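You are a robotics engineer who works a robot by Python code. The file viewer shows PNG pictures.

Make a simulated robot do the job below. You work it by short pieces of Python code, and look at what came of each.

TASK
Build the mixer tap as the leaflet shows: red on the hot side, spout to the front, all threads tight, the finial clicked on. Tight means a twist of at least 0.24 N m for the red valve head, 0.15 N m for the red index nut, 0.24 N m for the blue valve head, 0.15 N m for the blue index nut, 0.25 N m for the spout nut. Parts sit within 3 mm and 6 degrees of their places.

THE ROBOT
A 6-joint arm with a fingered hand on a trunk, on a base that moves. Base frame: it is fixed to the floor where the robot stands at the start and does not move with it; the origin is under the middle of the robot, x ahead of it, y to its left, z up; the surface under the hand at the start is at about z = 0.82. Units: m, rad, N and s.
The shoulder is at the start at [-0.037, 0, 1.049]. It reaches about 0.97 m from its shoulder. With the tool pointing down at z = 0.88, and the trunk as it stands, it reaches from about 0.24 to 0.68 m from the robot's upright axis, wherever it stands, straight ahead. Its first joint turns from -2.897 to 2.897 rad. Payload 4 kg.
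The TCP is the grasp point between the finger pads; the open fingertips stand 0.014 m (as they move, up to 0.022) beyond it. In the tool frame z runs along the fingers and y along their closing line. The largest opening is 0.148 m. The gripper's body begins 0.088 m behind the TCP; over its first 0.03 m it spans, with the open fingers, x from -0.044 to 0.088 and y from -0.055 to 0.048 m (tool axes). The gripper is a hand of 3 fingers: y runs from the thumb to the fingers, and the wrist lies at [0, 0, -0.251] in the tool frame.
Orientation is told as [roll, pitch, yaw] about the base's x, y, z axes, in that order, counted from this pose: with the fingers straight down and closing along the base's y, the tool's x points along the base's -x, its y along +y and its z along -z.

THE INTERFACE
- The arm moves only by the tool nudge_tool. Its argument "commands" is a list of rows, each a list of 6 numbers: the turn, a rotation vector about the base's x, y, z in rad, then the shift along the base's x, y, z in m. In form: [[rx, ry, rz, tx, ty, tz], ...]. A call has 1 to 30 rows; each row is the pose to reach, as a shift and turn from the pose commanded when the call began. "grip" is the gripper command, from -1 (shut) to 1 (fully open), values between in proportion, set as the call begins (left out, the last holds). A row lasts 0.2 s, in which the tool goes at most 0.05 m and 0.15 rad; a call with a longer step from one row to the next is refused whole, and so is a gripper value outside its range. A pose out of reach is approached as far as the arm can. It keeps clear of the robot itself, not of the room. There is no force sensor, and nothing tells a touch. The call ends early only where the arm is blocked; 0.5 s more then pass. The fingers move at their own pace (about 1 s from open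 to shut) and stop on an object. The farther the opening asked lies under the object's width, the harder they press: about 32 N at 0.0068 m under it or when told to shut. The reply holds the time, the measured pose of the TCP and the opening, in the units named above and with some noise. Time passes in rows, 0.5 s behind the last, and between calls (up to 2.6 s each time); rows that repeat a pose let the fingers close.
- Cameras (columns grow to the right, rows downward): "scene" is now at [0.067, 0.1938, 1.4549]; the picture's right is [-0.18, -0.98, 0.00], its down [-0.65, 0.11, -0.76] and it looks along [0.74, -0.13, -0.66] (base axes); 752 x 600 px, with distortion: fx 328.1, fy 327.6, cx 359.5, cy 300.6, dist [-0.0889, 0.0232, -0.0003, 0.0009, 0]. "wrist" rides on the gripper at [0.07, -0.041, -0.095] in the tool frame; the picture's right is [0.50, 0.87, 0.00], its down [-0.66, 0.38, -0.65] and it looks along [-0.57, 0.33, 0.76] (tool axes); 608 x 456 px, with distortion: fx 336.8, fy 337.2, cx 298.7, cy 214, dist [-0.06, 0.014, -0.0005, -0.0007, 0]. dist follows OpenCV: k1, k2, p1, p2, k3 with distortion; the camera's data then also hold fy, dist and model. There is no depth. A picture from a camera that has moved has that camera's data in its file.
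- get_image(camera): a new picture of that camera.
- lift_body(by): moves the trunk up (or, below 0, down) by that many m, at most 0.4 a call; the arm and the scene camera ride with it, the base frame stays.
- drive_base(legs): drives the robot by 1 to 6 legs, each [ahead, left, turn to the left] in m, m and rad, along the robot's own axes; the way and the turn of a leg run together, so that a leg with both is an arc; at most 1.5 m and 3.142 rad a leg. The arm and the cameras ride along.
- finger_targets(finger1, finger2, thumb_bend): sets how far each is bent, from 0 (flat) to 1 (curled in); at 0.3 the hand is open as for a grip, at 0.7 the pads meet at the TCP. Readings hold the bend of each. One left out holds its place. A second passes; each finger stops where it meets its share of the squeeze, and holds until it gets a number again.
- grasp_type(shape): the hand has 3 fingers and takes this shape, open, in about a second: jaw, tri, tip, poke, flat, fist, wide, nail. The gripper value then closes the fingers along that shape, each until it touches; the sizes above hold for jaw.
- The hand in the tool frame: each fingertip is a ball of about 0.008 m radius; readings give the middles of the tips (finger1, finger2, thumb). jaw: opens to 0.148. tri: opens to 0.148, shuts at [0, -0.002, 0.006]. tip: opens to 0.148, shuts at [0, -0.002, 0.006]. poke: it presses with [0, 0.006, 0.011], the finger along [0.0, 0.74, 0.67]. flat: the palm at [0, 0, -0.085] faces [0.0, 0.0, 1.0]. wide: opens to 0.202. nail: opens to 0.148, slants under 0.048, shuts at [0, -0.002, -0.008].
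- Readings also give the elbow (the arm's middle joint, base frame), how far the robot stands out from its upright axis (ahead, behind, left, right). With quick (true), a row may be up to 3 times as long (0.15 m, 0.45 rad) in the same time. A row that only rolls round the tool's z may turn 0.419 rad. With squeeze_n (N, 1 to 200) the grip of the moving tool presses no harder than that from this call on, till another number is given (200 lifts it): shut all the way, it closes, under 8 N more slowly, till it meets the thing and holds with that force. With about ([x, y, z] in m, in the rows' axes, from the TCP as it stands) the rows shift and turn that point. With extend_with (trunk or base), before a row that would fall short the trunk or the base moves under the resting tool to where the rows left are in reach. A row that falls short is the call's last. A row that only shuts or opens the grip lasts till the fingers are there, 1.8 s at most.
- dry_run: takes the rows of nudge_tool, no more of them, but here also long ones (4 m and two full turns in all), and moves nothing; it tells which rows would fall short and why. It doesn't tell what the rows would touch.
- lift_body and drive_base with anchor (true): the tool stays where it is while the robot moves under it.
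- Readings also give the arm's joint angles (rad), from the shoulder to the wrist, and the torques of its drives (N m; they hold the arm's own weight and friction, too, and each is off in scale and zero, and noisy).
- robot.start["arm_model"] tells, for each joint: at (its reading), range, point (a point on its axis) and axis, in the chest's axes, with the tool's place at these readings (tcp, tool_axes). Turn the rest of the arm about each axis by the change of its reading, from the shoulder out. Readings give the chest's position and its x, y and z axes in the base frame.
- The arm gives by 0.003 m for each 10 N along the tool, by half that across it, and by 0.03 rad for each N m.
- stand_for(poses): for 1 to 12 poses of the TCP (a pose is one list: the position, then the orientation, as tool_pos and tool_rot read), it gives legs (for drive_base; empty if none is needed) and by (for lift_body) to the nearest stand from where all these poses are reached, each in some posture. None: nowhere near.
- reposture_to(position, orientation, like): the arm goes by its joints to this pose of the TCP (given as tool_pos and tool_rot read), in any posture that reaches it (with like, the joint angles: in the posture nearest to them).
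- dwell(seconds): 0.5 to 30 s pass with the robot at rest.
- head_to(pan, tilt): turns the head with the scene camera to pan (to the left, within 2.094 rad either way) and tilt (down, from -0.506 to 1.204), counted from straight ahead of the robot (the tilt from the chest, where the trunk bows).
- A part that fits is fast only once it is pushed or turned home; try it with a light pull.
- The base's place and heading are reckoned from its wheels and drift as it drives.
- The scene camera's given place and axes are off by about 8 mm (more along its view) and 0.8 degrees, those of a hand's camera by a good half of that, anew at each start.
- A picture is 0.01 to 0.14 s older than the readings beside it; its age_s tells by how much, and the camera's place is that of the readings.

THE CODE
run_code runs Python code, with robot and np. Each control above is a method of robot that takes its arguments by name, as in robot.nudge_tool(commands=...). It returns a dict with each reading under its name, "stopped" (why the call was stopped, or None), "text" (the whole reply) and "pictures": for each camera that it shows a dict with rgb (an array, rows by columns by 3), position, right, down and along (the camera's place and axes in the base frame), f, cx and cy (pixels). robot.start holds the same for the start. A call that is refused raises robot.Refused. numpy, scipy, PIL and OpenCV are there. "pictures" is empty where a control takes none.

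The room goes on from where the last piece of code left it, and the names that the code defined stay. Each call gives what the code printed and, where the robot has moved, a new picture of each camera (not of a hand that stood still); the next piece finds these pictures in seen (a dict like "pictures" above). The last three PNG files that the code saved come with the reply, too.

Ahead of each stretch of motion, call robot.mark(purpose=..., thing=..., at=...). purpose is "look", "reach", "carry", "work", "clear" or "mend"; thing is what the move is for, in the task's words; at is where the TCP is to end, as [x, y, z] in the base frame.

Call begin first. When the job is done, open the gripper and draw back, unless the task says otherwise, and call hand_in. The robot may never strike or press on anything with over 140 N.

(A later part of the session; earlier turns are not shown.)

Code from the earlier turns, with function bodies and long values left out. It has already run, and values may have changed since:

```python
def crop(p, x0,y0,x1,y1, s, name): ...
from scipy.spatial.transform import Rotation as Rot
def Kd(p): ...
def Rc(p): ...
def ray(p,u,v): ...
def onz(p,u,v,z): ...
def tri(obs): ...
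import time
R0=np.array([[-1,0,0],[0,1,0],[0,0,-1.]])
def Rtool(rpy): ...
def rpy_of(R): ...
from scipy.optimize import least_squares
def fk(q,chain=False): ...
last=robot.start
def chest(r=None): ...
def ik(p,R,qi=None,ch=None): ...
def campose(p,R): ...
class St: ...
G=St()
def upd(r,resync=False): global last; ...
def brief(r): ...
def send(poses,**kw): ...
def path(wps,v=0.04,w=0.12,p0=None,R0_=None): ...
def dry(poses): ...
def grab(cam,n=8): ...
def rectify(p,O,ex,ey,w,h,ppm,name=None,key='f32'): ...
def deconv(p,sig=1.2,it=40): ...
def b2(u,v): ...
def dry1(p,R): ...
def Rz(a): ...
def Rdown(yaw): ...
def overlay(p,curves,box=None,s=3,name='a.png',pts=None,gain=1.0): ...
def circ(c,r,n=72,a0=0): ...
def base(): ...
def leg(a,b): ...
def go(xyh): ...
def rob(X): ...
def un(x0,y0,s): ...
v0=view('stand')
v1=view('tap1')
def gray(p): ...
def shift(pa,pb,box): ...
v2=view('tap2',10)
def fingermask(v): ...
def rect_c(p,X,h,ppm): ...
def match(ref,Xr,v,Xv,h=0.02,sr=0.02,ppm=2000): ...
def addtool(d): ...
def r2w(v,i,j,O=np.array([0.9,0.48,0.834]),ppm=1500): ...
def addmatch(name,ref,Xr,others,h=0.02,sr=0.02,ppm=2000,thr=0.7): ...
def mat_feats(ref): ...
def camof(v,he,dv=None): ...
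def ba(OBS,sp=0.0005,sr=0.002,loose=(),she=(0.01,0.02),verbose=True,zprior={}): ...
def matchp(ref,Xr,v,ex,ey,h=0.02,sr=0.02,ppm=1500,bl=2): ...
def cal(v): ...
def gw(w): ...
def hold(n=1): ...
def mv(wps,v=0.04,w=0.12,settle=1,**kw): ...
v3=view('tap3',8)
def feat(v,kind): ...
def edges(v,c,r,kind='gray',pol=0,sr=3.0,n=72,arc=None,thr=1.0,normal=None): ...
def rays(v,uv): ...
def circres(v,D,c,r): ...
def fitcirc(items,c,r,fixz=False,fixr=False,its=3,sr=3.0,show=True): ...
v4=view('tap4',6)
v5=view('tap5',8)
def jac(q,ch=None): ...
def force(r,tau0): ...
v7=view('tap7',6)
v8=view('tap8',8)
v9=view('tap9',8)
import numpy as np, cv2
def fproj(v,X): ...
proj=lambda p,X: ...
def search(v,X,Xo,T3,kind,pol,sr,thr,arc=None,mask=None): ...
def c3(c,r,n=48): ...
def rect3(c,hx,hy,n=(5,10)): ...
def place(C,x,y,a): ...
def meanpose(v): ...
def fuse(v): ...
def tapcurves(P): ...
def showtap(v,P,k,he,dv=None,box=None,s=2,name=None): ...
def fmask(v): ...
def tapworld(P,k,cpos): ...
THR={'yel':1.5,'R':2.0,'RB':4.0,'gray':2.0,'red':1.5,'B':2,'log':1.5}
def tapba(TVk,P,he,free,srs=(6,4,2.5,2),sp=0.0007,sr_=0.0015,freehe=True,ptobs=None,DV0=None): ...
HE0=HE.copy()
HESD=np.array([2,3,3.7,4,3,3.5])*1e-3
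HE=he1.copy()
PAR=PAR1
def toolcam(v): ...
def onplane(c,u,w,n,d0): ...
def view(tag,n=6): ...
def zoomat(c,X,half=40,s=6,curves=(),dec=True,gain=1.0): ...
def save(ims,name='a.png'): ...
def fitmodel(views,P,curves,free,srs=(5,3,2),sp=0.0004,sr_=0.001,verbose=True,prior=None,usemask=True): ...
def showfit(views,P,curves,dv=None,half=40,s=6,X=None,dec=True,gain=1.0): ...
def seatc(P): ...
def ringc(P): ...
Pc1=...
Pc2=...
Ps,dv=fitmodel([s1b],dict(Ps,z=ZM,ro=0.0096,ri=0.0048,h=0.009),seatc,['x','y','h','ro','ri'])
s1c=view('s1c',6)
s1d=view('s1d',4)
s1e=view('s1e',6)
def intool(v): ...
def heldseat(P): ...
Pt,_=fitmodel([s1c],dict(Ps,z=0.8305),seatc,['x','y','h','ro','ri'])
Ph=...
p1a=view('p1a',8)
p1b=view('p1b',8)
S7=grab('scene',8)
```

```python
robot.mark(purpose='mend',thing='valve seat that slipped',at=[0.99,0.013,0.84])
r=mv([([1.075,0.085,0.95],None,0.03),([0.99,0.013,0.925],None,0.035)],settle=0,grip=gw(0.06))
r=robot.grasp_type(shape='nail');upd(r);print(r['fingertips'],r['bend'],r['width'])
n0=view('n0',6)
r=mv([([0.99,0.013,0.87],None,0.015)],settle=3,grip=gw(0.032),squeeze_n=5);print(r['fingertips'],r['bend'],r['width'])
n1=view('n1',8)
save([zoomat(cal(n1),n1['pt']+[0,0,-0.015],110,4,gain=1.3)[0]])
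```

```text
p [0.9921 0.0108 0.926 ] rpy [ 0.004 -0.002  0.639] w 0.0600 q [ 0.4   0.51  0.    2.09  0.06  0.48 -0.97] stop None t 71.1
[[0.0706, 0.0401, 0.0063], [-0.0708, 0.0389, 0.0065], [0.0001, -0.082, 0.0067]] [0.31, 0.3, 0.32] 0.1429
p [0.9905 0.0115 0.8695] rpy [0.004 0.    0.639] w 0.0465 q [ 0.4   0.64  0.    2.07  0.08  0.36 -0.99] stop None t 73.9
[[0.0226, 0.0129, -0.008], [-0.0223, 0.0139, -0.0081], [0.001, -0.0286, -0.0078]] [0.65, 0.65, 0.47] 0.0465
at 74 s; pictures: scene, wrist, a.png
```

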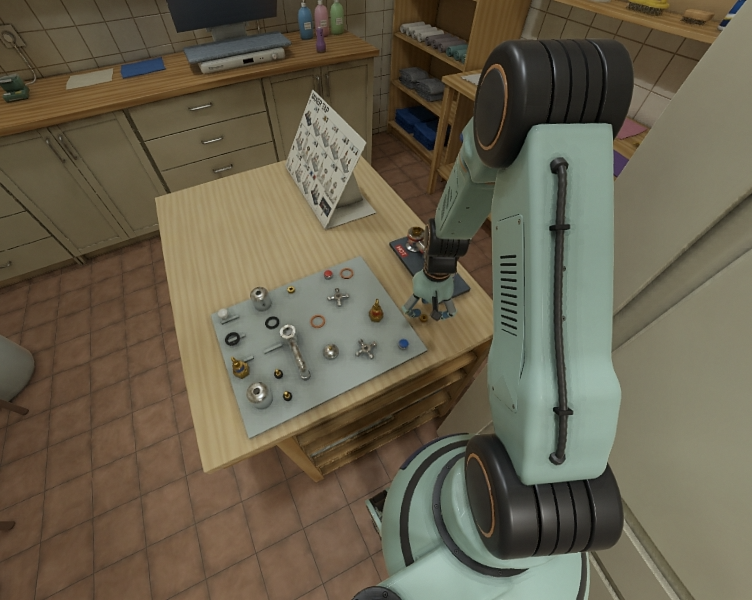

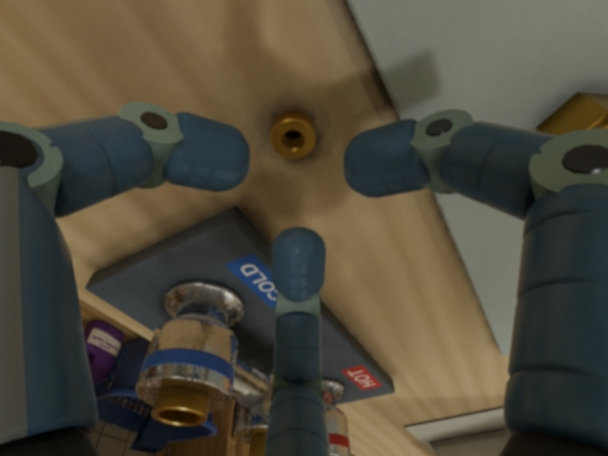

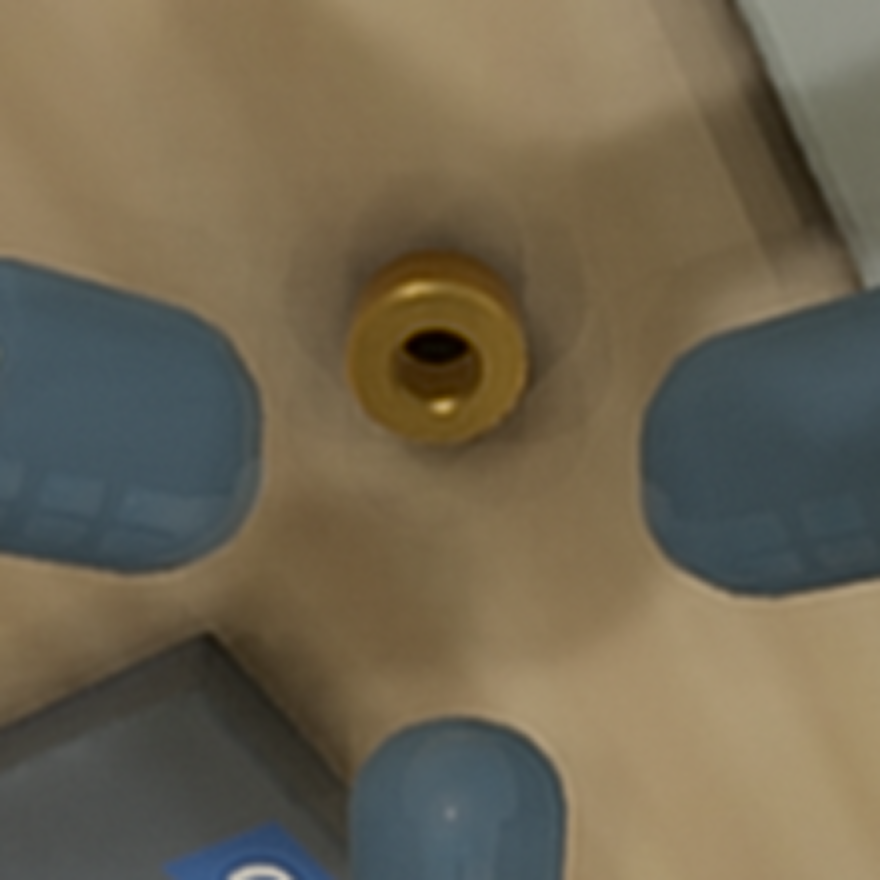

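```python
r=robot.dwell(seconds=1.0);upd(r);print(r['fingertips'],r['bend'],r['width'])
n2=view('n2',8)
X=tri([(cal(n0),*proj(cal(n0),onz(cal(n2),293,137,0.835))[0]),(cal(n2),293,137)])[0]
Pq,dv=fitmodel([n0,n2],dict(Pt,x=X[0],y=X[1],z=0.827),seatc,['x','y','z','h','ro','ri'],prior=dict(ro=(0.01,0.0001)))
print(n2['pt'],G.p)
save(showfit([n0,n2],Pq,seatc,dv))
```

```text
[[0.0214, 0.0123, -0.0083], [-0.021, 0.0111, -0.0083], [0.0003, -0.0241, -0.0076]] [0.66, 0.67, 0.55] 0.0326
   n0 [-0.5  0.3 -0.1  0.1  0.3  0. ] {'top': (25, 0.44), 'hole': (48, 0.24), 'bot': (19, 0.14)}
   n2 [ 0.5 -0.3  0.1  0.  -0.2 -0. ] {'top': (25, 0.46), 'hole': (48, 0.47), 'bot': (19, 0.29)}
x=994.43(0.43) y=16.89(0.75) z=821.49(1.87) h=7.93(0.39) ro=10.03(0.09) ri=4.67(0.07)
[0.9911 0.0127 0.8691] [0.99  0.013 0.87 ]
at 75 s; pictures: scene, wrist, a.png
```

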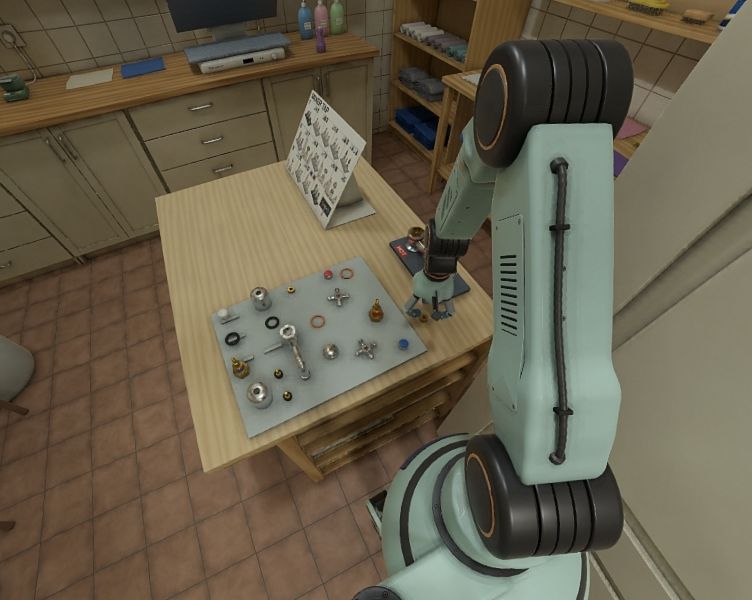

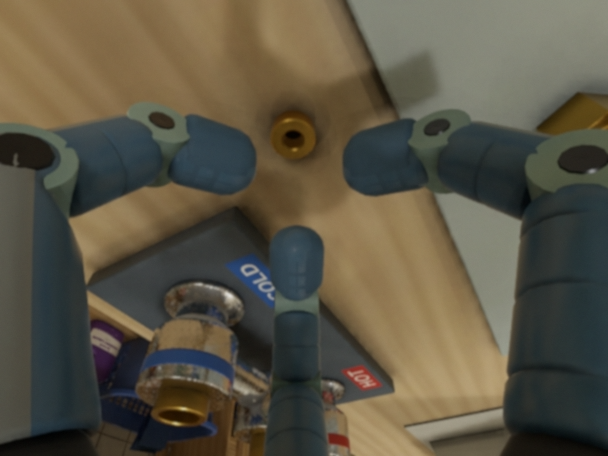

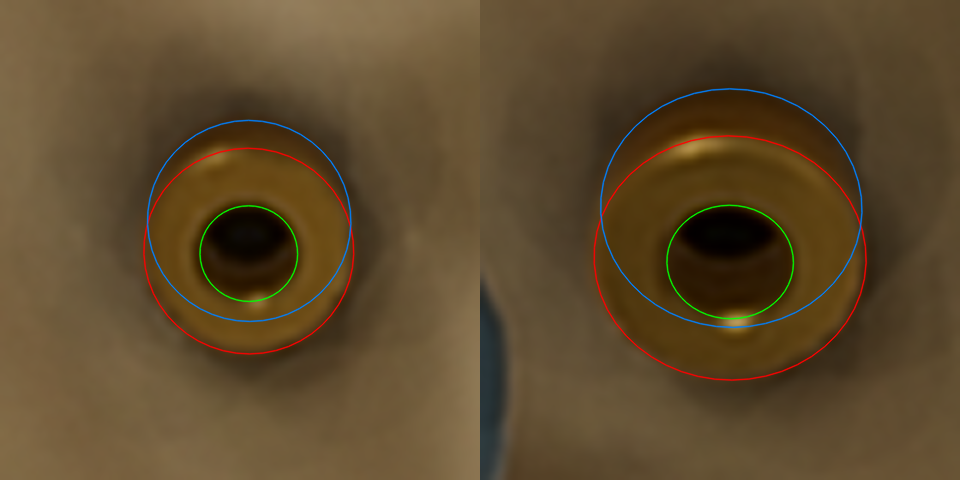

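```python
def touch(zmin,step=0.0015,thr=3.0,tau0=None,verbose=True):
    tau0=np.array(last['joint torques']) if tau0 is None else tau0
    while G.p[2]-step>=zmin-1e-9:
        r=send([(G.p-[0,0,step],G.R)]);F=force(r,tau0)
        if verbose: print(' z',round(G.p[2],4),r['tool_pos'],np.round(F,1),r['width'])
        if F[2]<-thr or r['stopped']: return True,F
    return False,F
r=mv([([0.9925,0.0163,0.833],None,0.012)],settle=1);n3=view('n3',6)
Pq,dv=fitmodel([n0,n2,n3],Pq,seatc,['x','y','z','h','ro','ri'],prior=dict(ro=(0.01,0.0001)))
d=np.array([Pq['x'],Pq['y'],0])-(n3['pt']+dv[-1,:3]);print('offset',d*1000, Pq['z'])
r=send([(np.r_[G.p[:2]+d[:2],0.830],G.R)])
print(touch(0.818));n4=view('n4',4);print(n4['pt'],last['fingertips'])
```

```text
p [0.9935 0.0161 0.8338] rpy [0.004 0.    0.639] w 0.0326 q [ 0.4   0.74  0.    2.04  0.09  0.3  -1.01] stop None t 76.3
   n0 [-0.3  0.7 -0.   0.4  0.2  0. ] {'top': (25, 0.67), 'hole': (48, 0.35), 'bot': (19, 0.09)}
   n2 [ 0.4 -0.2 -0.1 -0.  -0.1 -0. ] {'top': (25, 0.37), 'hole': (48, 0.37), 'bot': (19, 0.19)}
   n3 [-0.1 -0.5  0.1  0.1  0.  -0. ] {'top': (21, 0.53), 'hole': (44, 0.24), 'bot': (19, 0.14)}
x=995.08(0.34) y=18.35(0.60) z=817.80(1.30) h=8.67(0.27) ro=10.04(0.08) ri=4.66(0.05)
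offset [   1.0399    2.7895 -833.1204] 0.8178037668048792
 z 0.8285 [0.9963, 0.0174, 0.8289] [-1.   0.7 -0. ] 0.0326
 z 0.827 [0.9957, 0.0194, 0.8261] [-0.9  0.7 -0.9] 0.0326
 z 0.8255 [0.9946, 0.0184, 0.8254] [-0.9  0.6 -0.7] 0.0326
 z 0.824 [0.9947, 0.0183, 0.8231] [-0.5  0.6 -0.3] 0.0326
 z 0.8225 [0.9949, 0.019, 0.8225] [-0.8  0.3  0.5] 0.0326
 z 0.821 [0.9953, 0.0188, 0.821] [ 0.3  1.  -7.1] 0.0329
(True, array([ 0.332 ,  1.0234, -7.1116]))
[0.9949 0.0194 0.8214] [[0.0214, 0.0123, -0.0083], [-0.021, 0.0111, -0.0083], [0.0003, -0.0241, -0.0076]]
at 80 s; pictures: scene, wrist
```

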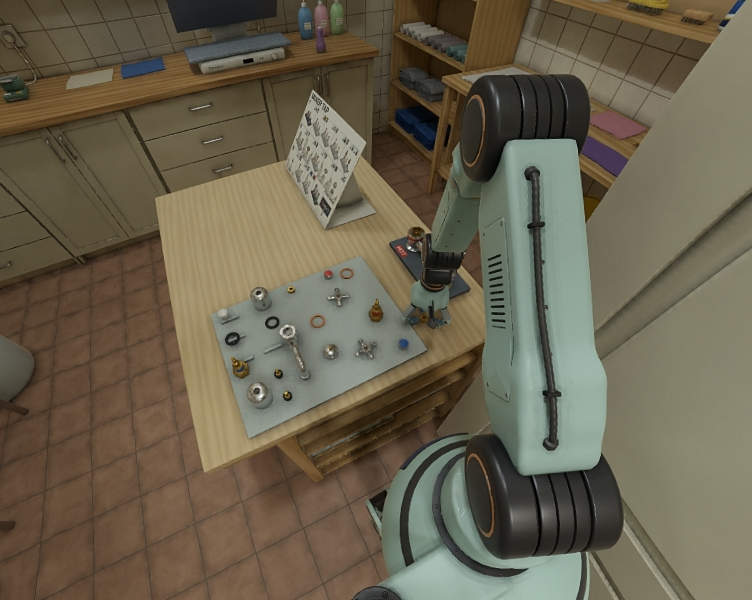

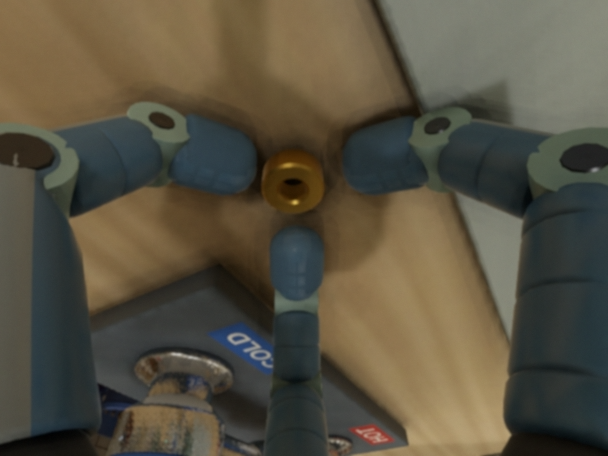

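```python
right=cal(n4)['right'].copy();right[2]=0
r=send([(np.r_[G.p[:2]-0.0015*right[:2],0.8218],G.R)])
r=send(hold(1),grip=-1,squeeze_n=5);print(brief(r),r['fingertips'],r['bend'])
r=send(hold(3));print(brief(r),r['fingertips'],r['bend'])
n5=view('n5',4)
r=mv([(G.p+[0,0,0.016],None,0.008)],settle=0);print(r['fingertips'])
n6=view('n6',4)
r=robot.dwell(seconds=2);upd(r);print(brief(r),r['fingertips']);n7=view('n7',4)
save([zoomat(cal(v),v['pt']+[0,0,0.003],60,4,gain=1.3)[0] for v in(n5,n6,n7)])
print(shift(n6,n7,(280,165,320,210)))
```

```text
p [0.997  0.0185 0.8218] rpy [ 0.004 -0.002  0.638] w 0.0171 q [ 0.4   0.77  0.    2.02  0.1   0.29 -1.02] stop None t 81.5 [[0.0147, 0.0076, -0.0092], [-0.0127, 0.0069, -0.0096], [-0.0002, -0.0165, -0.0081]] [0.71, 0.72, 0.58]
p [0.997  0.0185 0.8219] rpy [ 0.004 -0.002  0.638] w 0.0170 q [ 0.4   0.77  0.    2.02  0.1   0.29 -1.02] stop None t 82.6 [[0.0122, 0.0088, -0.0091], [-0.0127, 0.0069, -0.0096], [-0.0002, -0.0165, -0.0081]] [0.71, 0.72, 0.58]
p [0.9964 0.0185 0.8362] rpy [ 0.004 -0.002  0.638] w 0.0165 q [ 0.4   0.73  0.    2.03  0.09  0.31 -1.01] stop None t 83.5
[[0.0122, 0.0088, -0.0091], [-0.0127, 0.0069, -0.0096], [-0.0002, -0.0165, -0.0081]]
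p [0.9964 0.0187 0.8362] rpy [ 0.004 -0.002  0.638] w 0.0165 q [ 0.4   0.73  0.    2.03  0.09  0.31 -1.01] stop None t 85.5 [[0.0122, 0.0088, -0.0091], [-0.0127, 0.0069, -0.0096], [-0.0002, -0.0165, -0.0081]]
[0.011  0.0073]
at 85 s; pictures: scene, wrist, a.png
```

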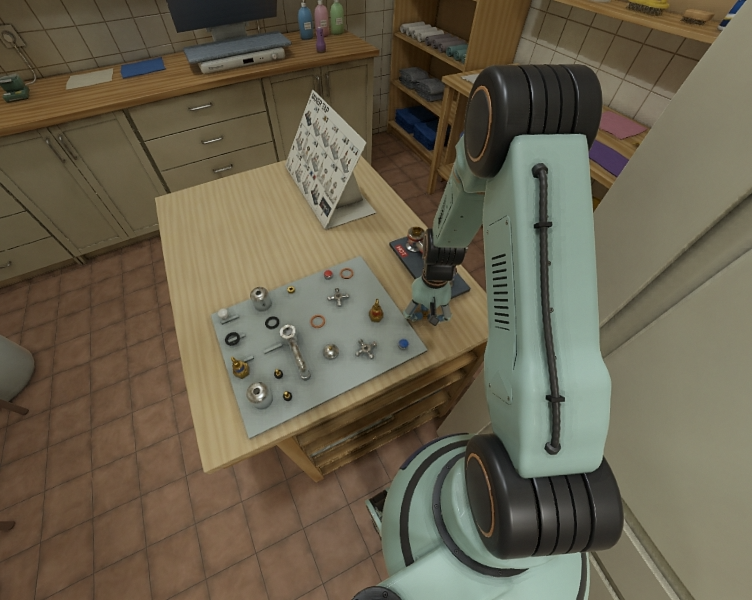

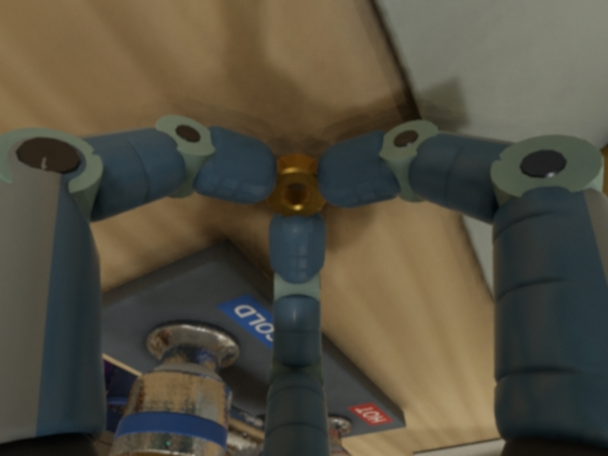

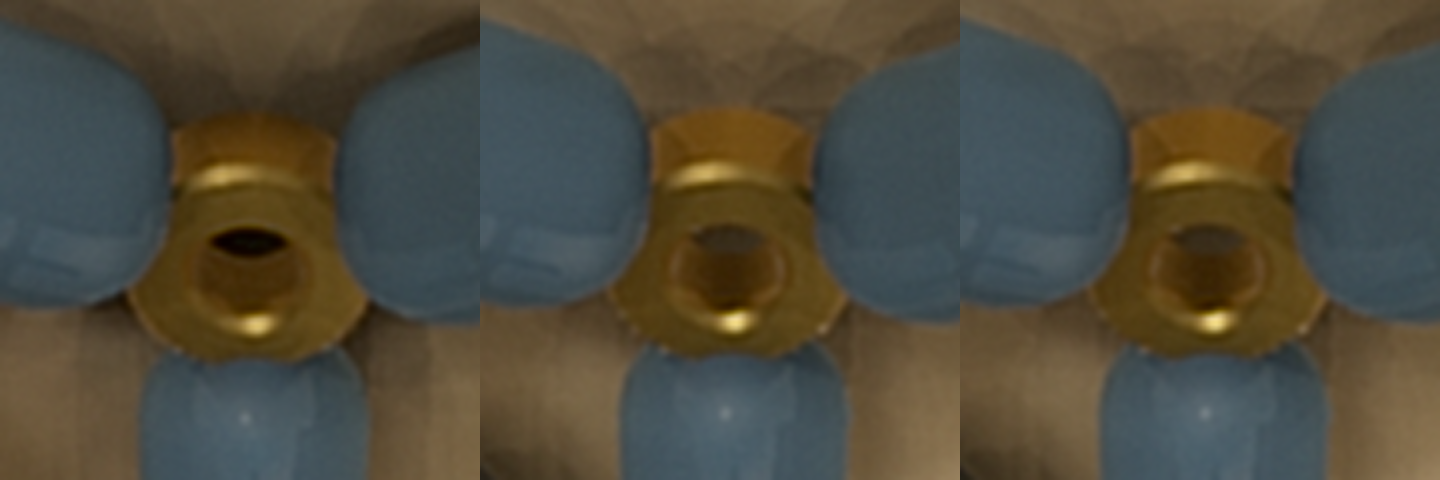

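```python
def smooth(wps,vmax=0.04,acc=0.01,wmax=0.12,blend=0.05,R1=None):
    pts=[G.p.copy()]+[np.array(w,float) for w in wps];R1=G.R if R1 is None else R1
    poly=[pts[0]]
    for i in range(1,len(pts)-1):
        a,b,c=pts[i-1],pts[i],pts[i+1];la,lc=np.linalg.norm(a-b),np.linalg.norm(c-b)
        da=min(blend,la*0.5);dc=min(blend,lc*0.5);A=b+(a-b)/max(la,1e-9)*da;Cc=b+(c-b)/max(lc,1e-9)*dc
        for t in np.linspace(0,1,12): poly.append((1-t)**2*A+2*t*(1-t)*b+t*t*Cc)
    poly.append(pts[-1]);poly=np.array(poly);s=np.r_[0,np.cumsum(np.linalg.norm(np.diff(poly,axis=0),axis=1))];L=max(s[-1],1e-9)
    rv=Rot.from_matrix(R1@G.R.T).as_rotvec();ang=np.linalg.norm(rv)
    vv=min(vmax,wmax*L/ang) if ang>1e-6 else vmax; aa=acc*vv/vmax
    T=L/vv+vv/aa if L>vv*vv/aa else 2*np.sqrt(L/aa);n=max(1,int(np.ceil(T)));ta=min(vv/aa,T/2);vp=aa*ta
    def S_(t): return 0.5*aa*t*t if t<ta else (L-0.5*aa*(T-t)**2 if t>T-ta else 0.5*aa*ta*ta+vp*(t-ta))
    out=[]
    for k in range(1,n+1):
        d=S_(T*k/n);out.append((np.array([np.interp(d,s,poly[:,j]) for j in range(3)]),Rot.from_rotvec(rv*d/L).as_matrix()@G.R))
    return out
def sm(wps,yaw=None,settle=1,vmax=0.04,acc=0.01,blend=0.05,wmax=0.12,quiet=False,**kw):
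    ps=smooth(wps,vmax,acc,wmax,blend,None if yaw is None else Rdown(yaw));ps+=[ps[-1]]*settle
    r=send(ps,**kw)
    if not quiet: print(len(ps),brief(r))
    return r
# refine the tap's place with fixed nominal sizes
def tapc(P):
    out={}
    for n,(X,Xo,T,kind,pol,arc,b) in tapworld(P,1,P['cpos']).items():
        if n not in('co','ho'): out[n]=((X,Xo,T),kind,pol,arc)
    return out
for v in (p1a,p1b,n2,v9,v8):
    Pn_=dict(PAR,cpos=cal(v)['position'])
    P_,_=fitmodel([v],Pn_,tapc,['x1','y1','a1'],srs=(5,3,2))
    print('   cold',np.array([P_['x1']+P_['s']*np.sin(P_['a1']),P_['y1']-P_['s']*np.cos(P_['a1'])])*1000)
robot.mark(purpose='carry',thing='valve seat',at=[1.0935,0.1005,0.903])
r=sm([[0.997,0.02,0.935],[1.0935,0.1005,0.935]],vmax=0.025,acc=0.005,settle=2);p1c=view('p1c',8)
save([zoomat(cal(p1c),[1.0935,0.1005,0.915],80,5,[circ([1.0935,0.1005,0.903],0.0108),circ([1.0935,0.1005,0.903],0.0145)],gain=1.3)[0]])
```

```text
p1a  {'ci': (20, 0.38), 'hi': (36, 0.64), 'lc': (23, 0.37), 'pl': (26, 0.94)}
x1=1083.78(0.09) y1=181.77(0.08) a1=117.37(1.14)
   cold [1093.2537  101.4361]
   p1b  {'ci': (4, 0.18), 'hi': (36, 0.43), 'lc': (24, 0.38), 'pl': (24, 1.17)}
x1=1083.47(0.09) y1=182.33(0.12) a1=117.24(1.08)
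   cold [1092.9365  101.9936]
   n2  {'ci': (42, 0.56), 'lc': (17, 0.63), 'lh': (30, 0.54), 'pl': (39, 0.38)}
x1=1085.33(0.10) y1=183.83(0.12) a1=120.47(1.32)
   cold [1095.0554  103.524 ]
   tap9  {'ci': (37, 0.52), 'hi': (40, 0.41), 'lc': (11, 0.05), 'lh': (30, 0.26), 'pl': (44, 0.98)}
x1=1083.91(0.07) y1=180.53(0.07) a1=118.95(0.83)
   cold [1093.5106  100.209 ]
   tap8  {'ci': (38, 0.42), 'hi': (23, 0.38), 'lc': (16, 0.17), 'pl': (37, 1.16)}
x1=1083.56(0.08) y1=180.93(0.07) a1=120.02(0.99)
   cold [1093.242   100.6244]
16 p [1.0938 0.0988 0.9349] rpy [ 0.004 -0.002  0.638] w 0.0158 q [ 0.54  0.7   0.    1.64  0.05  0.74 -1.1 ] stop None t 88.7
at 89 s; pictures: scene, wrist, a.png
```

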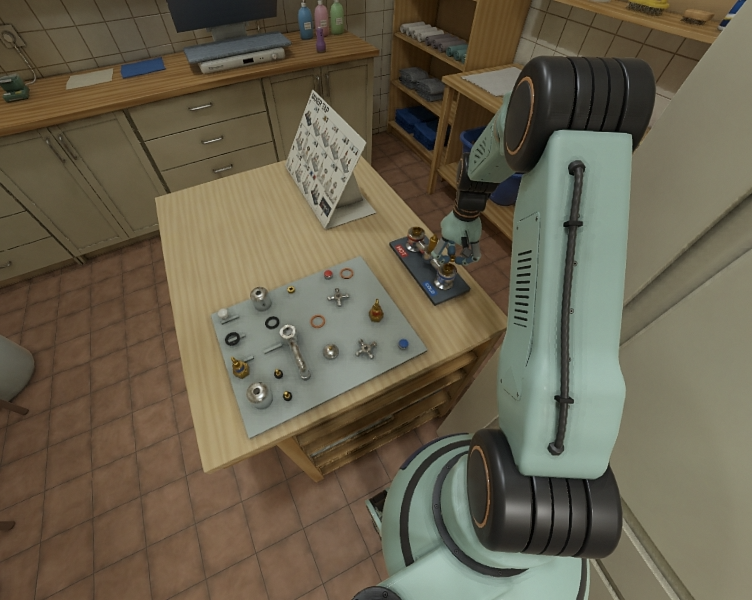

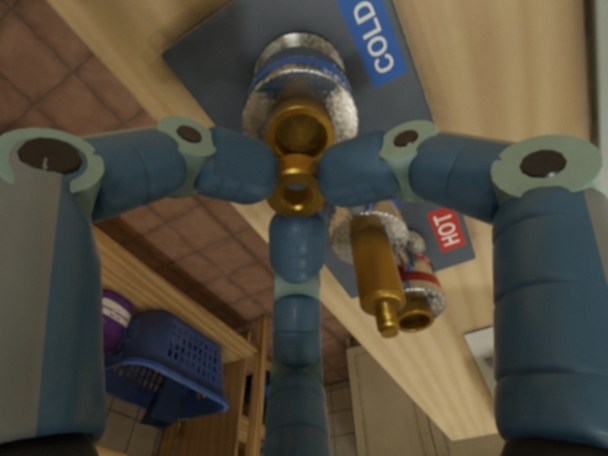

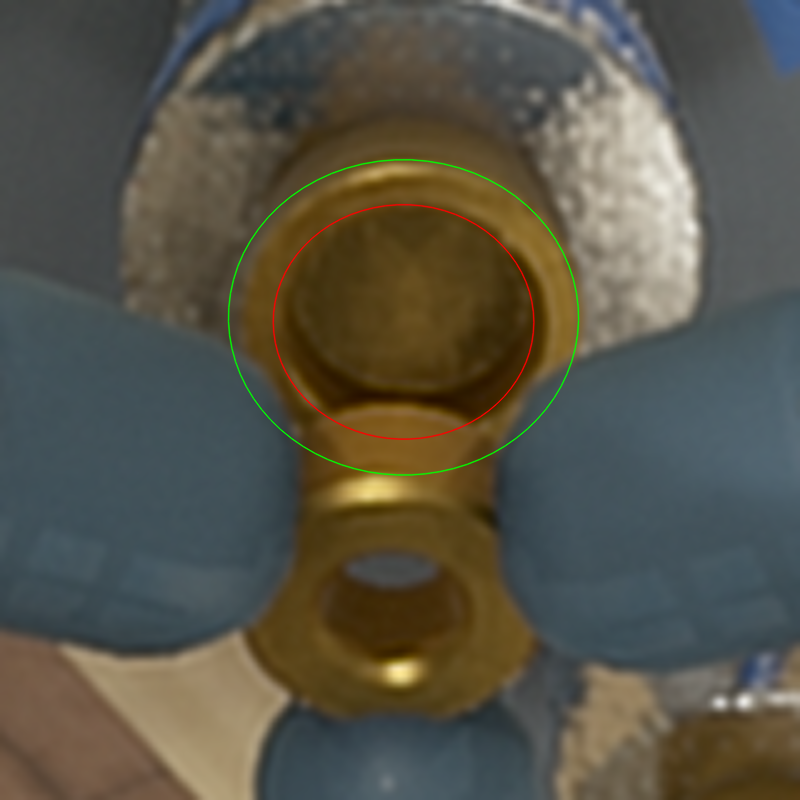

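```python
def bossc(P):
    x,y=P['x'],P['y']
    return {'i':(c3([x,y,P['z']],P['ri']),'R',1,P.get('ai',[(140,40)])),'o':(c3([x,y,P['z']],P['ro']),'R',-1,P.get('ao',[(150,200),(340,30)]))}
PB=dict(x=1.0935,y=0.101,z=0.9029,ri=0.0108,ro=0.0141)
Pb,dvb=fitmodel([v8,v9,p1a,p1c],PB,bossc,['x','y','z','ri','ro'],srs=(4,2,2))
Pb1,_=fitmodel([p1c],Pb,bossc,['x','y','z'],srs=(3,2))
Pb2,_=fitmodel([p1c],Pb,bossc,['x','y'],srs=(3,2))
def heldseat(P):
    x,y=P['x'],P['y']
    return {'top':(c3([x,y,P['z']+P['h']],P['ro']),'yel',-1,[(10,170)]),'bot':(c3([x,y,P['z']],P['ro']),'yel',-1,[(235,305)])}
print('pt',p1c['pt'],G.p)
for v in (n5,n7,p1c):
    P0_=dict(x=v['pt'][0],y=v['pt'][1],z=v['pt'][2]-0.0025,h=0.0083,ro=0.01)
    def hs(P):
        d=heldseat(P)
        if v is p1c: d['bot']=(d['bot'][0],'gray',-1,[(245,295)])
        return d
    Ph,_=fitmodel([v],P0_,hs,['x','y','z'],usemask=False,srs=(4,2));print('  rel',(np.array([Ph['x'],Ph['y'],Ph['z']])-v['pt'])*1000)
    Ph2,_=fitmodel([v],P0_,hs,['x','y'],usemask=False,srs=(4,2),verbose=False);print('  rel fixed z',(np.array([Ph2['x'],Ph2['y'],Ph2['z']])-v['pt'])*1000)
save(showfit([p1c],Pb2,bossc,half=50,gain=1.3)+showfit([p1c],Ph2,hs,half=50,gain=1.3))
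```

```text
tap8 [-0.  -0.1  0.2  0.   0.   0. ] {'i': (33, 0.19), 'o': (9, 0.66)}
   tap9 [-0.1 -0.   0.  -0.   0.  -0. ] {'i': (35, 0.15), 'o': (13, 0.17)}
   p1a [-0.3 -0.2 -0.3 -0.   0.  -0. ] {'i': (30, 0.28)}
   p1c [ 0.4  0.3  0.   0.1 -0.1 -0. ] {'i': (31, 0.36), 'o': (5, 0.87)}
x=1092.58(0.42) y=99.85(0.51) z=905.54(1.32) ri=10.49(0.10) ro=13.79(0.14)
   p1c  {'i': (31, 0.2)}
x=1091.79(0.16) y=98.84(0.39) z=907.23(0.92)
   p1c  {'i': (31, 0.28), 'o': (4, 0.88)}
x=1092.13(0.07) y=99.49(0.08)
pt [1.0945 0.0997 0.9347] [1.0935 0.1005 0.935 ]
   n5  {'top': (16, 0.58), 'bot': (11, 0.24)}
x=996.18(0.17) y=18.69(0.30) z=819.69(0.46)
  rel [-0.2799  0.1538 -1.4792]
  rel fixed z [-0.1283  0.7778 -2.5   ]
   n7  {'top': (20, 0.61), 'bot': (11, 0.14)}
x=996.33(0.17) y=18.92(0.28) z=834.75(0.44)
  rel [-0.428  -0.0745 -1.5418]
  rel fixed z [-0.1874  0.4727 -2.5   ]
   p1c  {'top': (20, 0.45), 'bot': (7, 0.12)}
x=1093.47(0.15) y=98.97(0.27) z=934.33(0.40)
  rel [-1.0678 -0.7066 -0.3528]
  rel fixed z [-0.2825  0.4519 -2.5   ]
at 89 s; pictures: a.png
```

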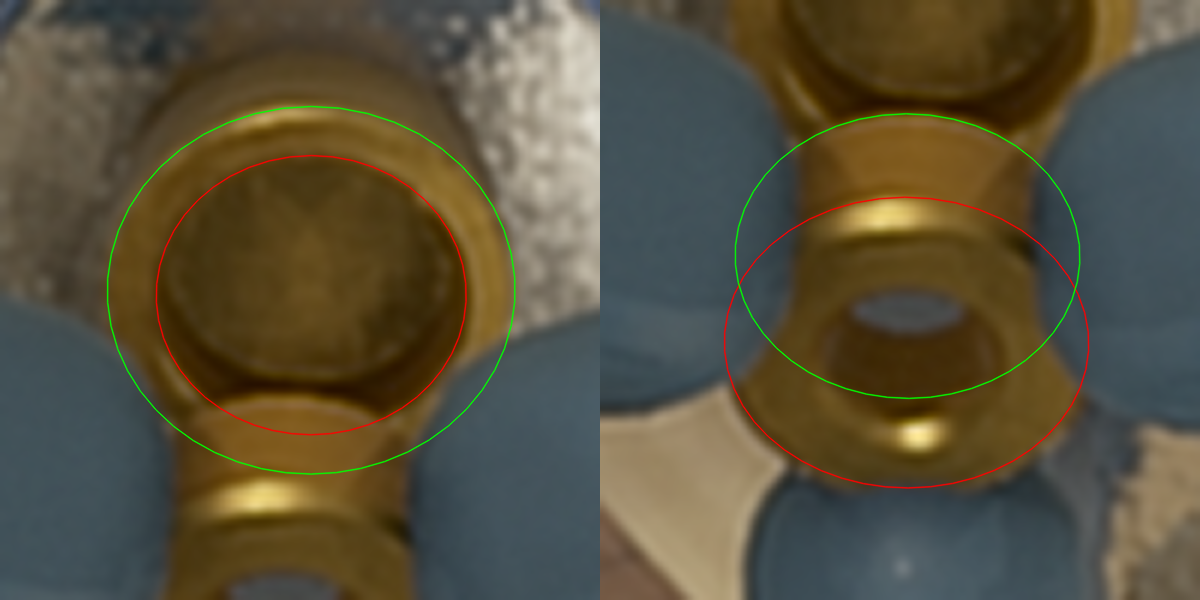

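```python
r=sm([[1.0917,0.1006,0.911]],vmax=0.01,acc=0.005,settle=2);p1d=view('p1d',8)
def bossn(P):
    x,y=P['x'],P['y']
    return {'i':(c3([x,y,P['z']],P['ri'],96),'R',1,[(215,325)]),'o':(c3([x,y,P['z']],P['ro'],96),'R',-1,[(190,215),(325,350)])}
for z in (0.903,0.9055):
    Pb3,_=fitmodel([p1d],dict(Pb,z=z,ri=0.0107,ro=0.014),bossn,['x','y'],srs=(4,2));print('  rel',(np.array([Pb3['x'],Pb3['y'],Pb3['z']])-p1d['pt'])*1000)
save([zoomat(cal(p1d),p1d['pt']-[0,0,0.003],60,7,[circ([Pb3['x'],Pb3['y'],Pb3['z']],0.0107),circ([Pb3['x'],Pb3['y'],Pb3['z']],0.014)],gain=1.3)[0]])
```

```text
7 p [1.0947 0.099  0.9111] rpy [ 0.004 -0.002  0.638] w 0.0158 q [ 0.54  0.75  0.    1.64  0.06  0.7  -1.1 ] stop None t 90.4
   p1d  {'i': (22, 0.38)}
x=1092.16(0.16) y=98.78(0.10)
  rel [-2.1773 -1.0429 -7.6667]
   p1d  {'i': (13, 0.14)}
x=1092.81(0.26) y=99.88(0.08)
  rel [-1.5332  0.0585 -5.1667]
at 90 s; pictures: scene, wrist, a.png
```

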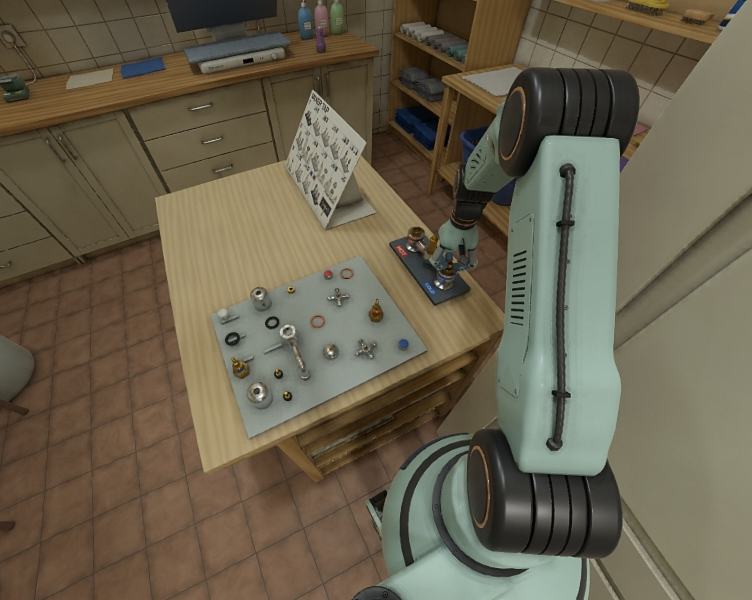

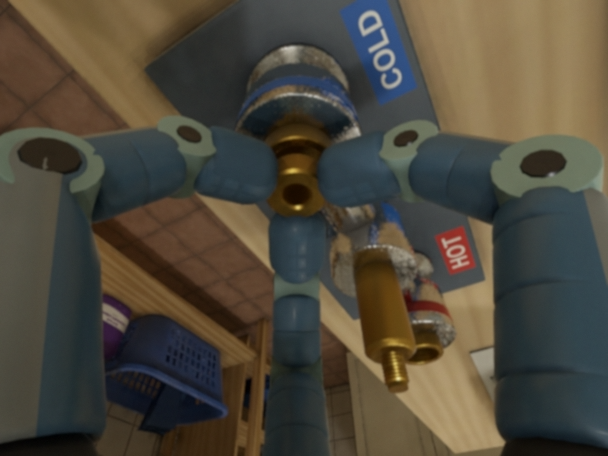

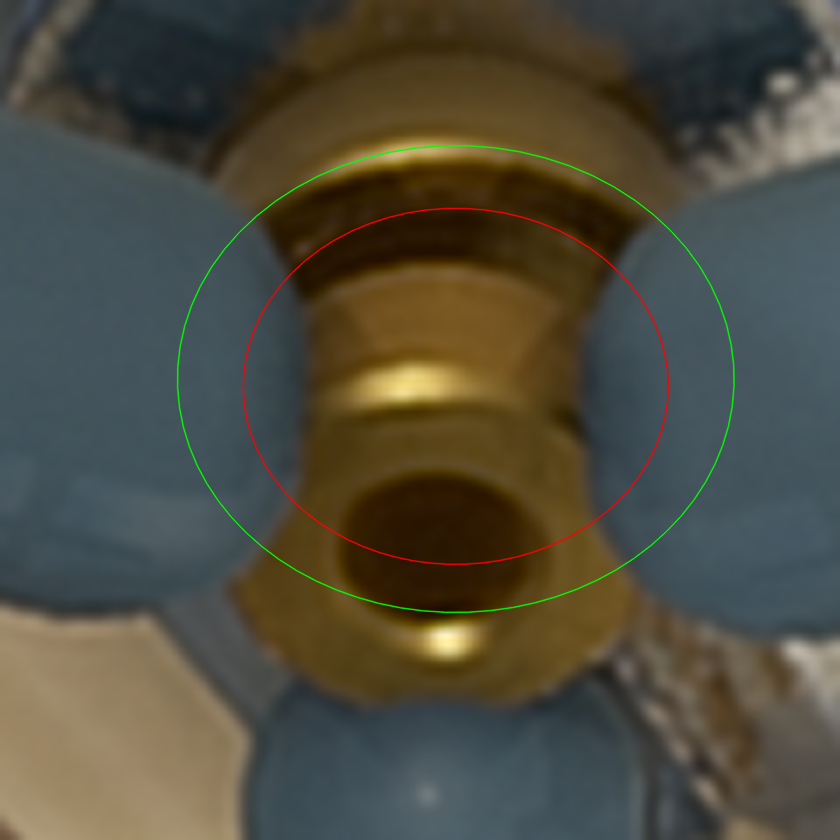

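```python
from scipy.sparse import lil_matrix
def tapcurves(P):
    return {'ci':(c3([0,-P['s'],P['zb']],P['ri']),'R',1,[(20,160),(200,340)]),'hi':(c3([0,P['s'],P['zb']],P['ri']),'R',1,[(20,160),(200,340)]),
     'lc':(rect3([P['lx'],-P['ly'],P['zp']],P['lhx'],P['lhy']),'RB',1,None),'lh':(rect3([P['lx'],P['ly'],P['zp']],P['lhx'],P['lhy']),'RB',-1,None),
     'pl':(rect3([P['px'],0,P['zp']],P['phx'],P['phy'],(14,30)),'RB',1,None)}
def tapba(TVk,P,he,free,srs=(6,4,2.5,2),sp=0.0007,sr_=0.0015,freehe=True,DV0=None,verbose=True,skip={}):
    P=dict(P);he=he.copy();dv=np.zeros((len(TVk),6)) if DV0 is None else DV0.copy();nf=len(free);nh=len(he) if freehe else 0
    small=[{kk:v[kk] for kk in('Rt','pt','f','fy','cx','cy','dist')} for v,k in TVk]
    for sr in srs:
        M=[]
        for (v,k),d in zip(TVk,dv):
            c=camof(v,he,d);m={}
            for n,(X,Xo,T,kind,pol,arc,b) in tapworld(P,k,c['position']).items():
                if n in skip.get(v['tag'],()) or n in skip.get('*',()): continue
                feat(v,kind);c['F_'+kind]=v['F_'+kind]
                idx,Q,N=search(c,X,Xo,T,kind,pol,sr,THR[kind],arc,fmask(v))
                if len(idx)>=5: m[n]=(idx,Q,N)
            M.append((m,c['position']))
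        def unpack(x):
            Pn=dict(P);Pn.update(zip(free,map(float,x[:nf])));return Pn,(x[nf:nf+nh] if freehe else he),x[nf+nh:].reshape(-1,6)
        def rv(i,Pn,h,dd,Wd=None,rep=False):
            m,cp_=M[i];c=camof(small[i],h,dd);Wd=Wd or tapworld(Pn,TVk[i][1],cp_)
            rr=[(((proj(c,Wd[n][0][idx])-Q)*N).sum(1)+Wd[n][6])/0.6 for n,(idx,Q,N) in m.items()]
            if rep: print(TVk[i][0]['tag'],np.round(dd*1000,1),{n:(len(r_),round(float(np.median(np.abs(r_))*0.6),2)) for n,r_ in zip(m,rr)})
            r=np.concatenate(rr);return np.r_[np.sign(r)*np.sqrt(np.log1p(r**2)),dd[:3]/sp,dd[3:]/sr_]
        def pri(Pn,h): return np.r_[(h-HE0[:len(h)])/HESD[:len(h)],[Pn[b]/0.5 for b in('b_i','b_l','b_p')]]
        def f(x):
            Pn,h,d=unpack(x);return np.concatenate([rv(i,Pn,h,d[i]) for i in range(len(M))]+[pri(Pn,h)])
        def jf(x):
            f0=f(x);J=np.zeros((len(f0),len(x)));Pn,h,d=unpack(x)
            for j in range(nf+nh):
                xx=x.copy();xx[j]+=1e-6;J[:,j]=(f(xx)-f0)/1e-6
            o=0
            for i in range(len(M)):
                Wd=tapworld(Pn,TVk[i][1],M[i][1]);r0=rv(i,Pn,h,d[i],Wd)
                for j in range(6):
                    dd=d[i].copy();dd[j]+=1e-6;J[o:o+len(r0),nf+nh+6*i+j]=(rv(i,Pn,h,dd,Wd)-r0)/1e-6
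                o+=len(r0)
            return J
        x0=np.r_[[P[k] for k in free],he if freehe else [],dv.ravel()];sc=np.array([1.0 if k.startswith('b_') else 0.001 for k in free]+[0.001]*(nh+dv.size))
        s=least_squares(f,x0,jf,x_scale=sc,max_nfev=15);P,he,dv=unpack(s.x)
    if verbose:
        for i in range(len(M)): rv(i,P,he,dv[i],rep=True)
        sd=np.sqrt(np.diag(np.linalg.inv(s.jac.T@s.jac)))
        print(' '.join('%s=%.2f(%.2f)'%(k,P[k]*(1 if k.startswith('b_') else 1000),sd[i]*(1 if k.startswith('b_') else 1000)) for i,k in enumerate(free)))
        if freehe: print('he',he*1000,sd[nf:nf+nh]*1000)
    return P,he,dv
HE0=np.r_[HE0[:6],0];HESD=np.array([2,3,2.0,4,3,3.5,10])*1e-3
TVk=[(v,0) for v in(v0,v1,v2,v3,v4,v5)]+[(v,1) for v in(v7,v8,v9,p1a,p1b,p1c,p1d,n2,n3,n4)]
SK={'p1b':('ci',),'p1d':('ci',),'n2':('ci','hi'),'n3':('ci','hi'),'n4':('ci','hi'),'tap4':('ci',),'tap5':('ci',),'tap7':('ci',)}
t0=time.time()
PAR2,he2,dv2=tapba(TVk,dict(PAR,s=0.08,ly=0.08,phx=0.06,phy=0.13,px=0),np.r_[HE[:6],0],['zb','ri','zp','lx','lhx','lhy','x0','y0','a0','x1','y1','a1','ztab','b_i','b_l','b_p'],srs=(6,4,2.5),skip=SK)
print(time.time()-t0)
```

```text
stand [ 0.7  0.2 -0.4 -0.  -0.4 -0.6] {'ci': (40, 0.45), 'hi': (42, 0.13), 'lc': (30, 0.1), 'lh': (30, 0.14), 'pl': (61, 0.13)}
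tap1 [-0.6  0.6  0.4 -1.   1.2  0.9] {'ci': (40, 0.39), 'hi': (42, 0.31), 'lc': (30, 0.1), 'lh': (30, 0.14), 'pl': (74, 0.16)}
tap2 [ 0.3  0.3 -0.2  1.   1.5 -0.1] {'ci': (37, 0.38), 'hi': (41, 0.17), 'lc': (9, 0.12), 'lh': (30, 0.13), 'pl': (58, 0.11)}
tap3 [ 0.7  0.   0.6  0.2 -0.5  0.3] {'ci': (38, 0.21), 'hi': (10, 0.04), 'lc': (15, 0.13), 'pl': (47, 0.09)}
tap4 [-0.4 -0.5 -0.   0.4 -0.7  0.2] {'lc': (21, 0.12), 'pl': (23, 0.11)}
tap5 [-0.5 -0.6 -0.2  0.4 -0.8 -0.5] {'lc': (21, 0.13), 'pl': (31, 0.1)}
tap7 [ 0.1  0.2 -0.6  0.5 -1.1 -0.4] {'lc': (24, 0.11), 'pl': (35, 0.18)}
tap8 [ 0.6  0.4  0.   1.6 -0.6  0.7] {'ci': (38, 0.21), 'hi': (23, 0.19), 'lc': (15, 0.06), 'pl': (47, 0.07)}
tap9 [ 0.1  0.   0.1  0.4  0.5 -0.5] {'ci': (37, 0.15), 'hi': (40, 0.16), 'lc': (10, 0.1), 'lh': (30, 0.16), 'pl': (58, 0.19)}
p1a [-0.3 -0.1 -0.2 -1.4 -0.1  0.1] {'ci': (20, 0.19), 'hi': (39, 0.29), 'lc': (22, 0.11), 'pl': (30, 0.1)}
p1b [-0.2 -0.1 -0.3 -0.8  0.2  0.1] {'hi': (39, 0.28), 'lc': (23, 0.15), 'pl': (31, 0.13)}
p1c [ 0.4  0.4  0.1 -1.9  0.4 -0. ] {'ci': (27, 0.13), 'hi': (36, 0.24), 'lc': (23, 0.08), 'lh': (26, 0.11), 'pl': (34, 0.17)}
p1d [-0.4  0.2  0.4 -0.4 -0.7  0.4] {'hi': (30, 0.25), 'lc': (25, 0.14), 'lh': (30, 0.08), 'pl': (39, 0.15)}
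n2 [ 0.1 -0.4  0.2 -0.1 -0.9  0.5] {'lc': (17, 0.11), 'lh': (30, 0.11), 'pl': (51, 0.16)}
n3 [-0.1 -0.3 -0.2  1.1  0.1 -0.5] {'lc': (18, 0.06), 'lh': (30, 0.08), 'pl': (50, 0.19)}
n4 [-0.1 -0.1  0.4  0.2  0.1 -0.7] {'lc': (19, 0.16), 'lh': (30, 0.08), 'pl': (31, 0.19)}
zb=904.80(2.02) ri=10.58(0.05) zp=836.29(2.02) lx=-44.74(0.03) lhx=9.90(0.04) lhy=24.94(0.06) x0=1069.08(1.00) y0=270.68(0.74) a0=131.60(2.40) x1=1084.18(0.94) y1=178.47(0.75) a1=115.88(2.34) ztab=822.17(2.03) b_i=-0.27(0.07) b_l=0.39(0.06) b_p=-1.13(0.06)
he [-11.281    5.8422   0.459   -1.6029   7.5859  -7.8714   4.4966] [0.8251 0.7249 1.9989 0.5767 1.5596 1.7771 1.6608]
38.76896023750305
at 90 s; pictures: none, as the robot has not moved
```

```python
HE=he2.copy();PAR=PAR2
def site(n,P=None):
    P=P or PAR;s={'cold':-1,'hot':1,'mid':0}[n]*P['s'];return np.array([P['x1']-s*np.sin(P['a1']),P['y1']+s*np.cos(P['a1']),P['zb']])
def locate(v,skip=('ci','hi'),verbose=False,sp=0.002):
    _,_,d=tapba([(v,1)],PAR,HE,[],srs=(6,3,2),sp=sp,freehe=False,verbose=verbose,skip={'*':skip})
    v['dv']=d[0];v['P']=v['pt']+d[0,:3];v['Rr']=Rot.from_rotvec(d[0,3:]).as_matrix()@v['Rt'];return v['P']
def fixed(v):
    d=dict(v);d['pt']=v['P'];d['Rt']=v['Rr'];return d
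print(site('cold'),site('hot'))
for v in(p1c,p1d):
    print(v['tag'],'cmd',v['cmd'][0],'true',locate(v,verbose=True))
    w=fixed(v)
    def hs(P):
        d=heldseat(P);d['bot']=(d['bot'][0],'gray',-1,[(245,295)]);return d
    for z in(-0.0015,-0.003):
        Ph,_=fitmodel([w],dict(x=w['pt'][0],y=w['pt'][1],z=w['pt'][2]+z,h=0.0083,ro=0.01),hs,['x','y'],usemask=False,srs=(4,2),verbose=False)
        X=np.array([Ph['x'],Ph['y'],Ph['z']]);print('  seat rel',(X-w['pt'])*1000,'bore - seat',(site('cold')-X)*1000)
save([zoomat(cal(w),w['pt']-[0,0,0.003],60,6,[circ(site('cold'),0.0106),circ(site('cold'),0.014),circ(X,0.01),circ(X+[0,0,0.0083],0.01)],gain=1.3)[0]])
```

```text
[1.0934 0.099  0.9048] [1.0749 0.2579 0.9048]
p1c [ 0.4  0.2  0.1 -0.3  0.2 -0.1] {'lc': (23, 0.13), 'lh': (25, 0.04), 'pl': (34, 0.15)}

p1c cmd [1.0935 0.1005 0.935 ] true [1.095  0.0999 0.9348]
  seat rel [ 0.0746 -1.4503 -1.5   ] bore - seat [ -1.6257   0.6097 -28.4498]
  seat rel [ 0.6563 -0.742  -3.    ] bore - seat [ -2.2073  -0.0986 -26.9498]
p1d [-0.3  0.2  0.4 -0.7  0.   0.2] {'lc': (25, 0.11), 'lh': (30, 0.06), 'pl': (37, 0.1)}

p1d cmd [1.0917 0.1006 0.911 ] true [1.0941 0.1001 0.9111]
  seat rel [ 0.2084 -1.4848 -1.5   ] bore - seat [-0.8334  0.4417 -4.7664]
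  seat rel [ 0.7724 -0.7642 -3.    ] bore - seat [-1.3974 -0.2788 -3.2664]
at 90 s; pictures: a.png
```

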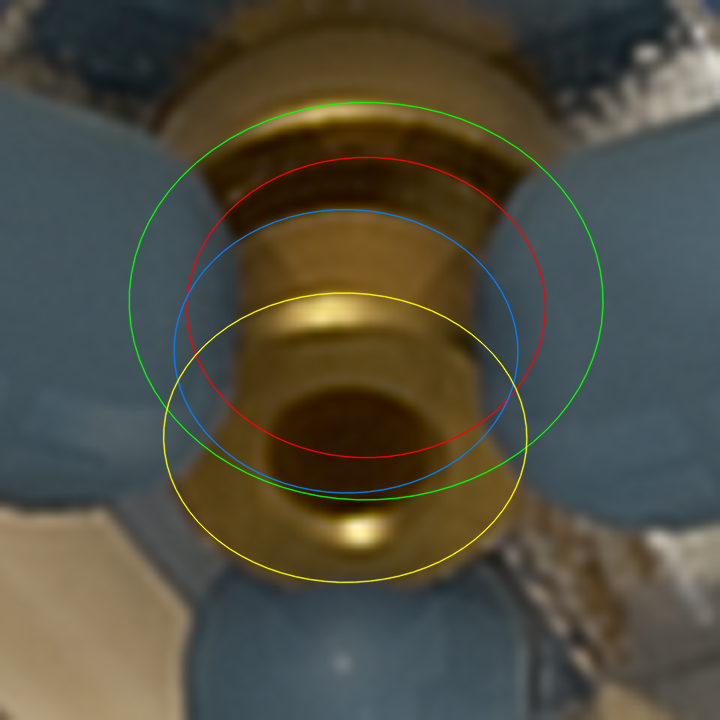

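```python
r=send([(np.array([1.0908,0.1014,0.908]),G.R)]*2)
p1e=view('p1e',5);print(locate(p1e))
print(touch(0.899,step=0.001,thr=2.5));p1f=view('p1f',6);print(locate(p1f),last['fingertips'])
ims=[]
for v in(p1e,p1f):
    w=fixed(v);ims.append(zoomat(cal(w),w['pt']-[0,0,0.001],60,5,[circ(site('cold'),0.0106),circ(site('cold'),0.014)],gain=1.3)[0])
save(ims)
```

```text
[1.0927 0.1013 0.9084]
 z 0.907 [1.0924, 0.1007, 0.9073] [-0.2  0.   0.3] 0.0161
 z 0.906 [1.0915, 0.1019, 0.9061] [-0.3  0.1  0.1] 0.0161
 z 0.905 [1.0928, 0.1006, 0.9061] [-0.5 -0.3 -0. ] 0.0161
 z 0.904 [1.0929, 0.1006, 0.9058] [-0.4 -0.1 -1.5] 0.0162
 z 0.903 [1.0929, 0.1005, 0.9057] [ 0.   0.2 -3.1] 0.0162
(True, array([ 0.035 ,  0.1937, -3.1059]))
[1.0929 0.1012 0.905 ] [[0.0122, 0.0088, -0.0091], [-0.0125, 0.0066, -0.0092], [-0.0002, -0.0165, -0.0081]]
at 93 s; pictures: scene, wrist, a.png
```

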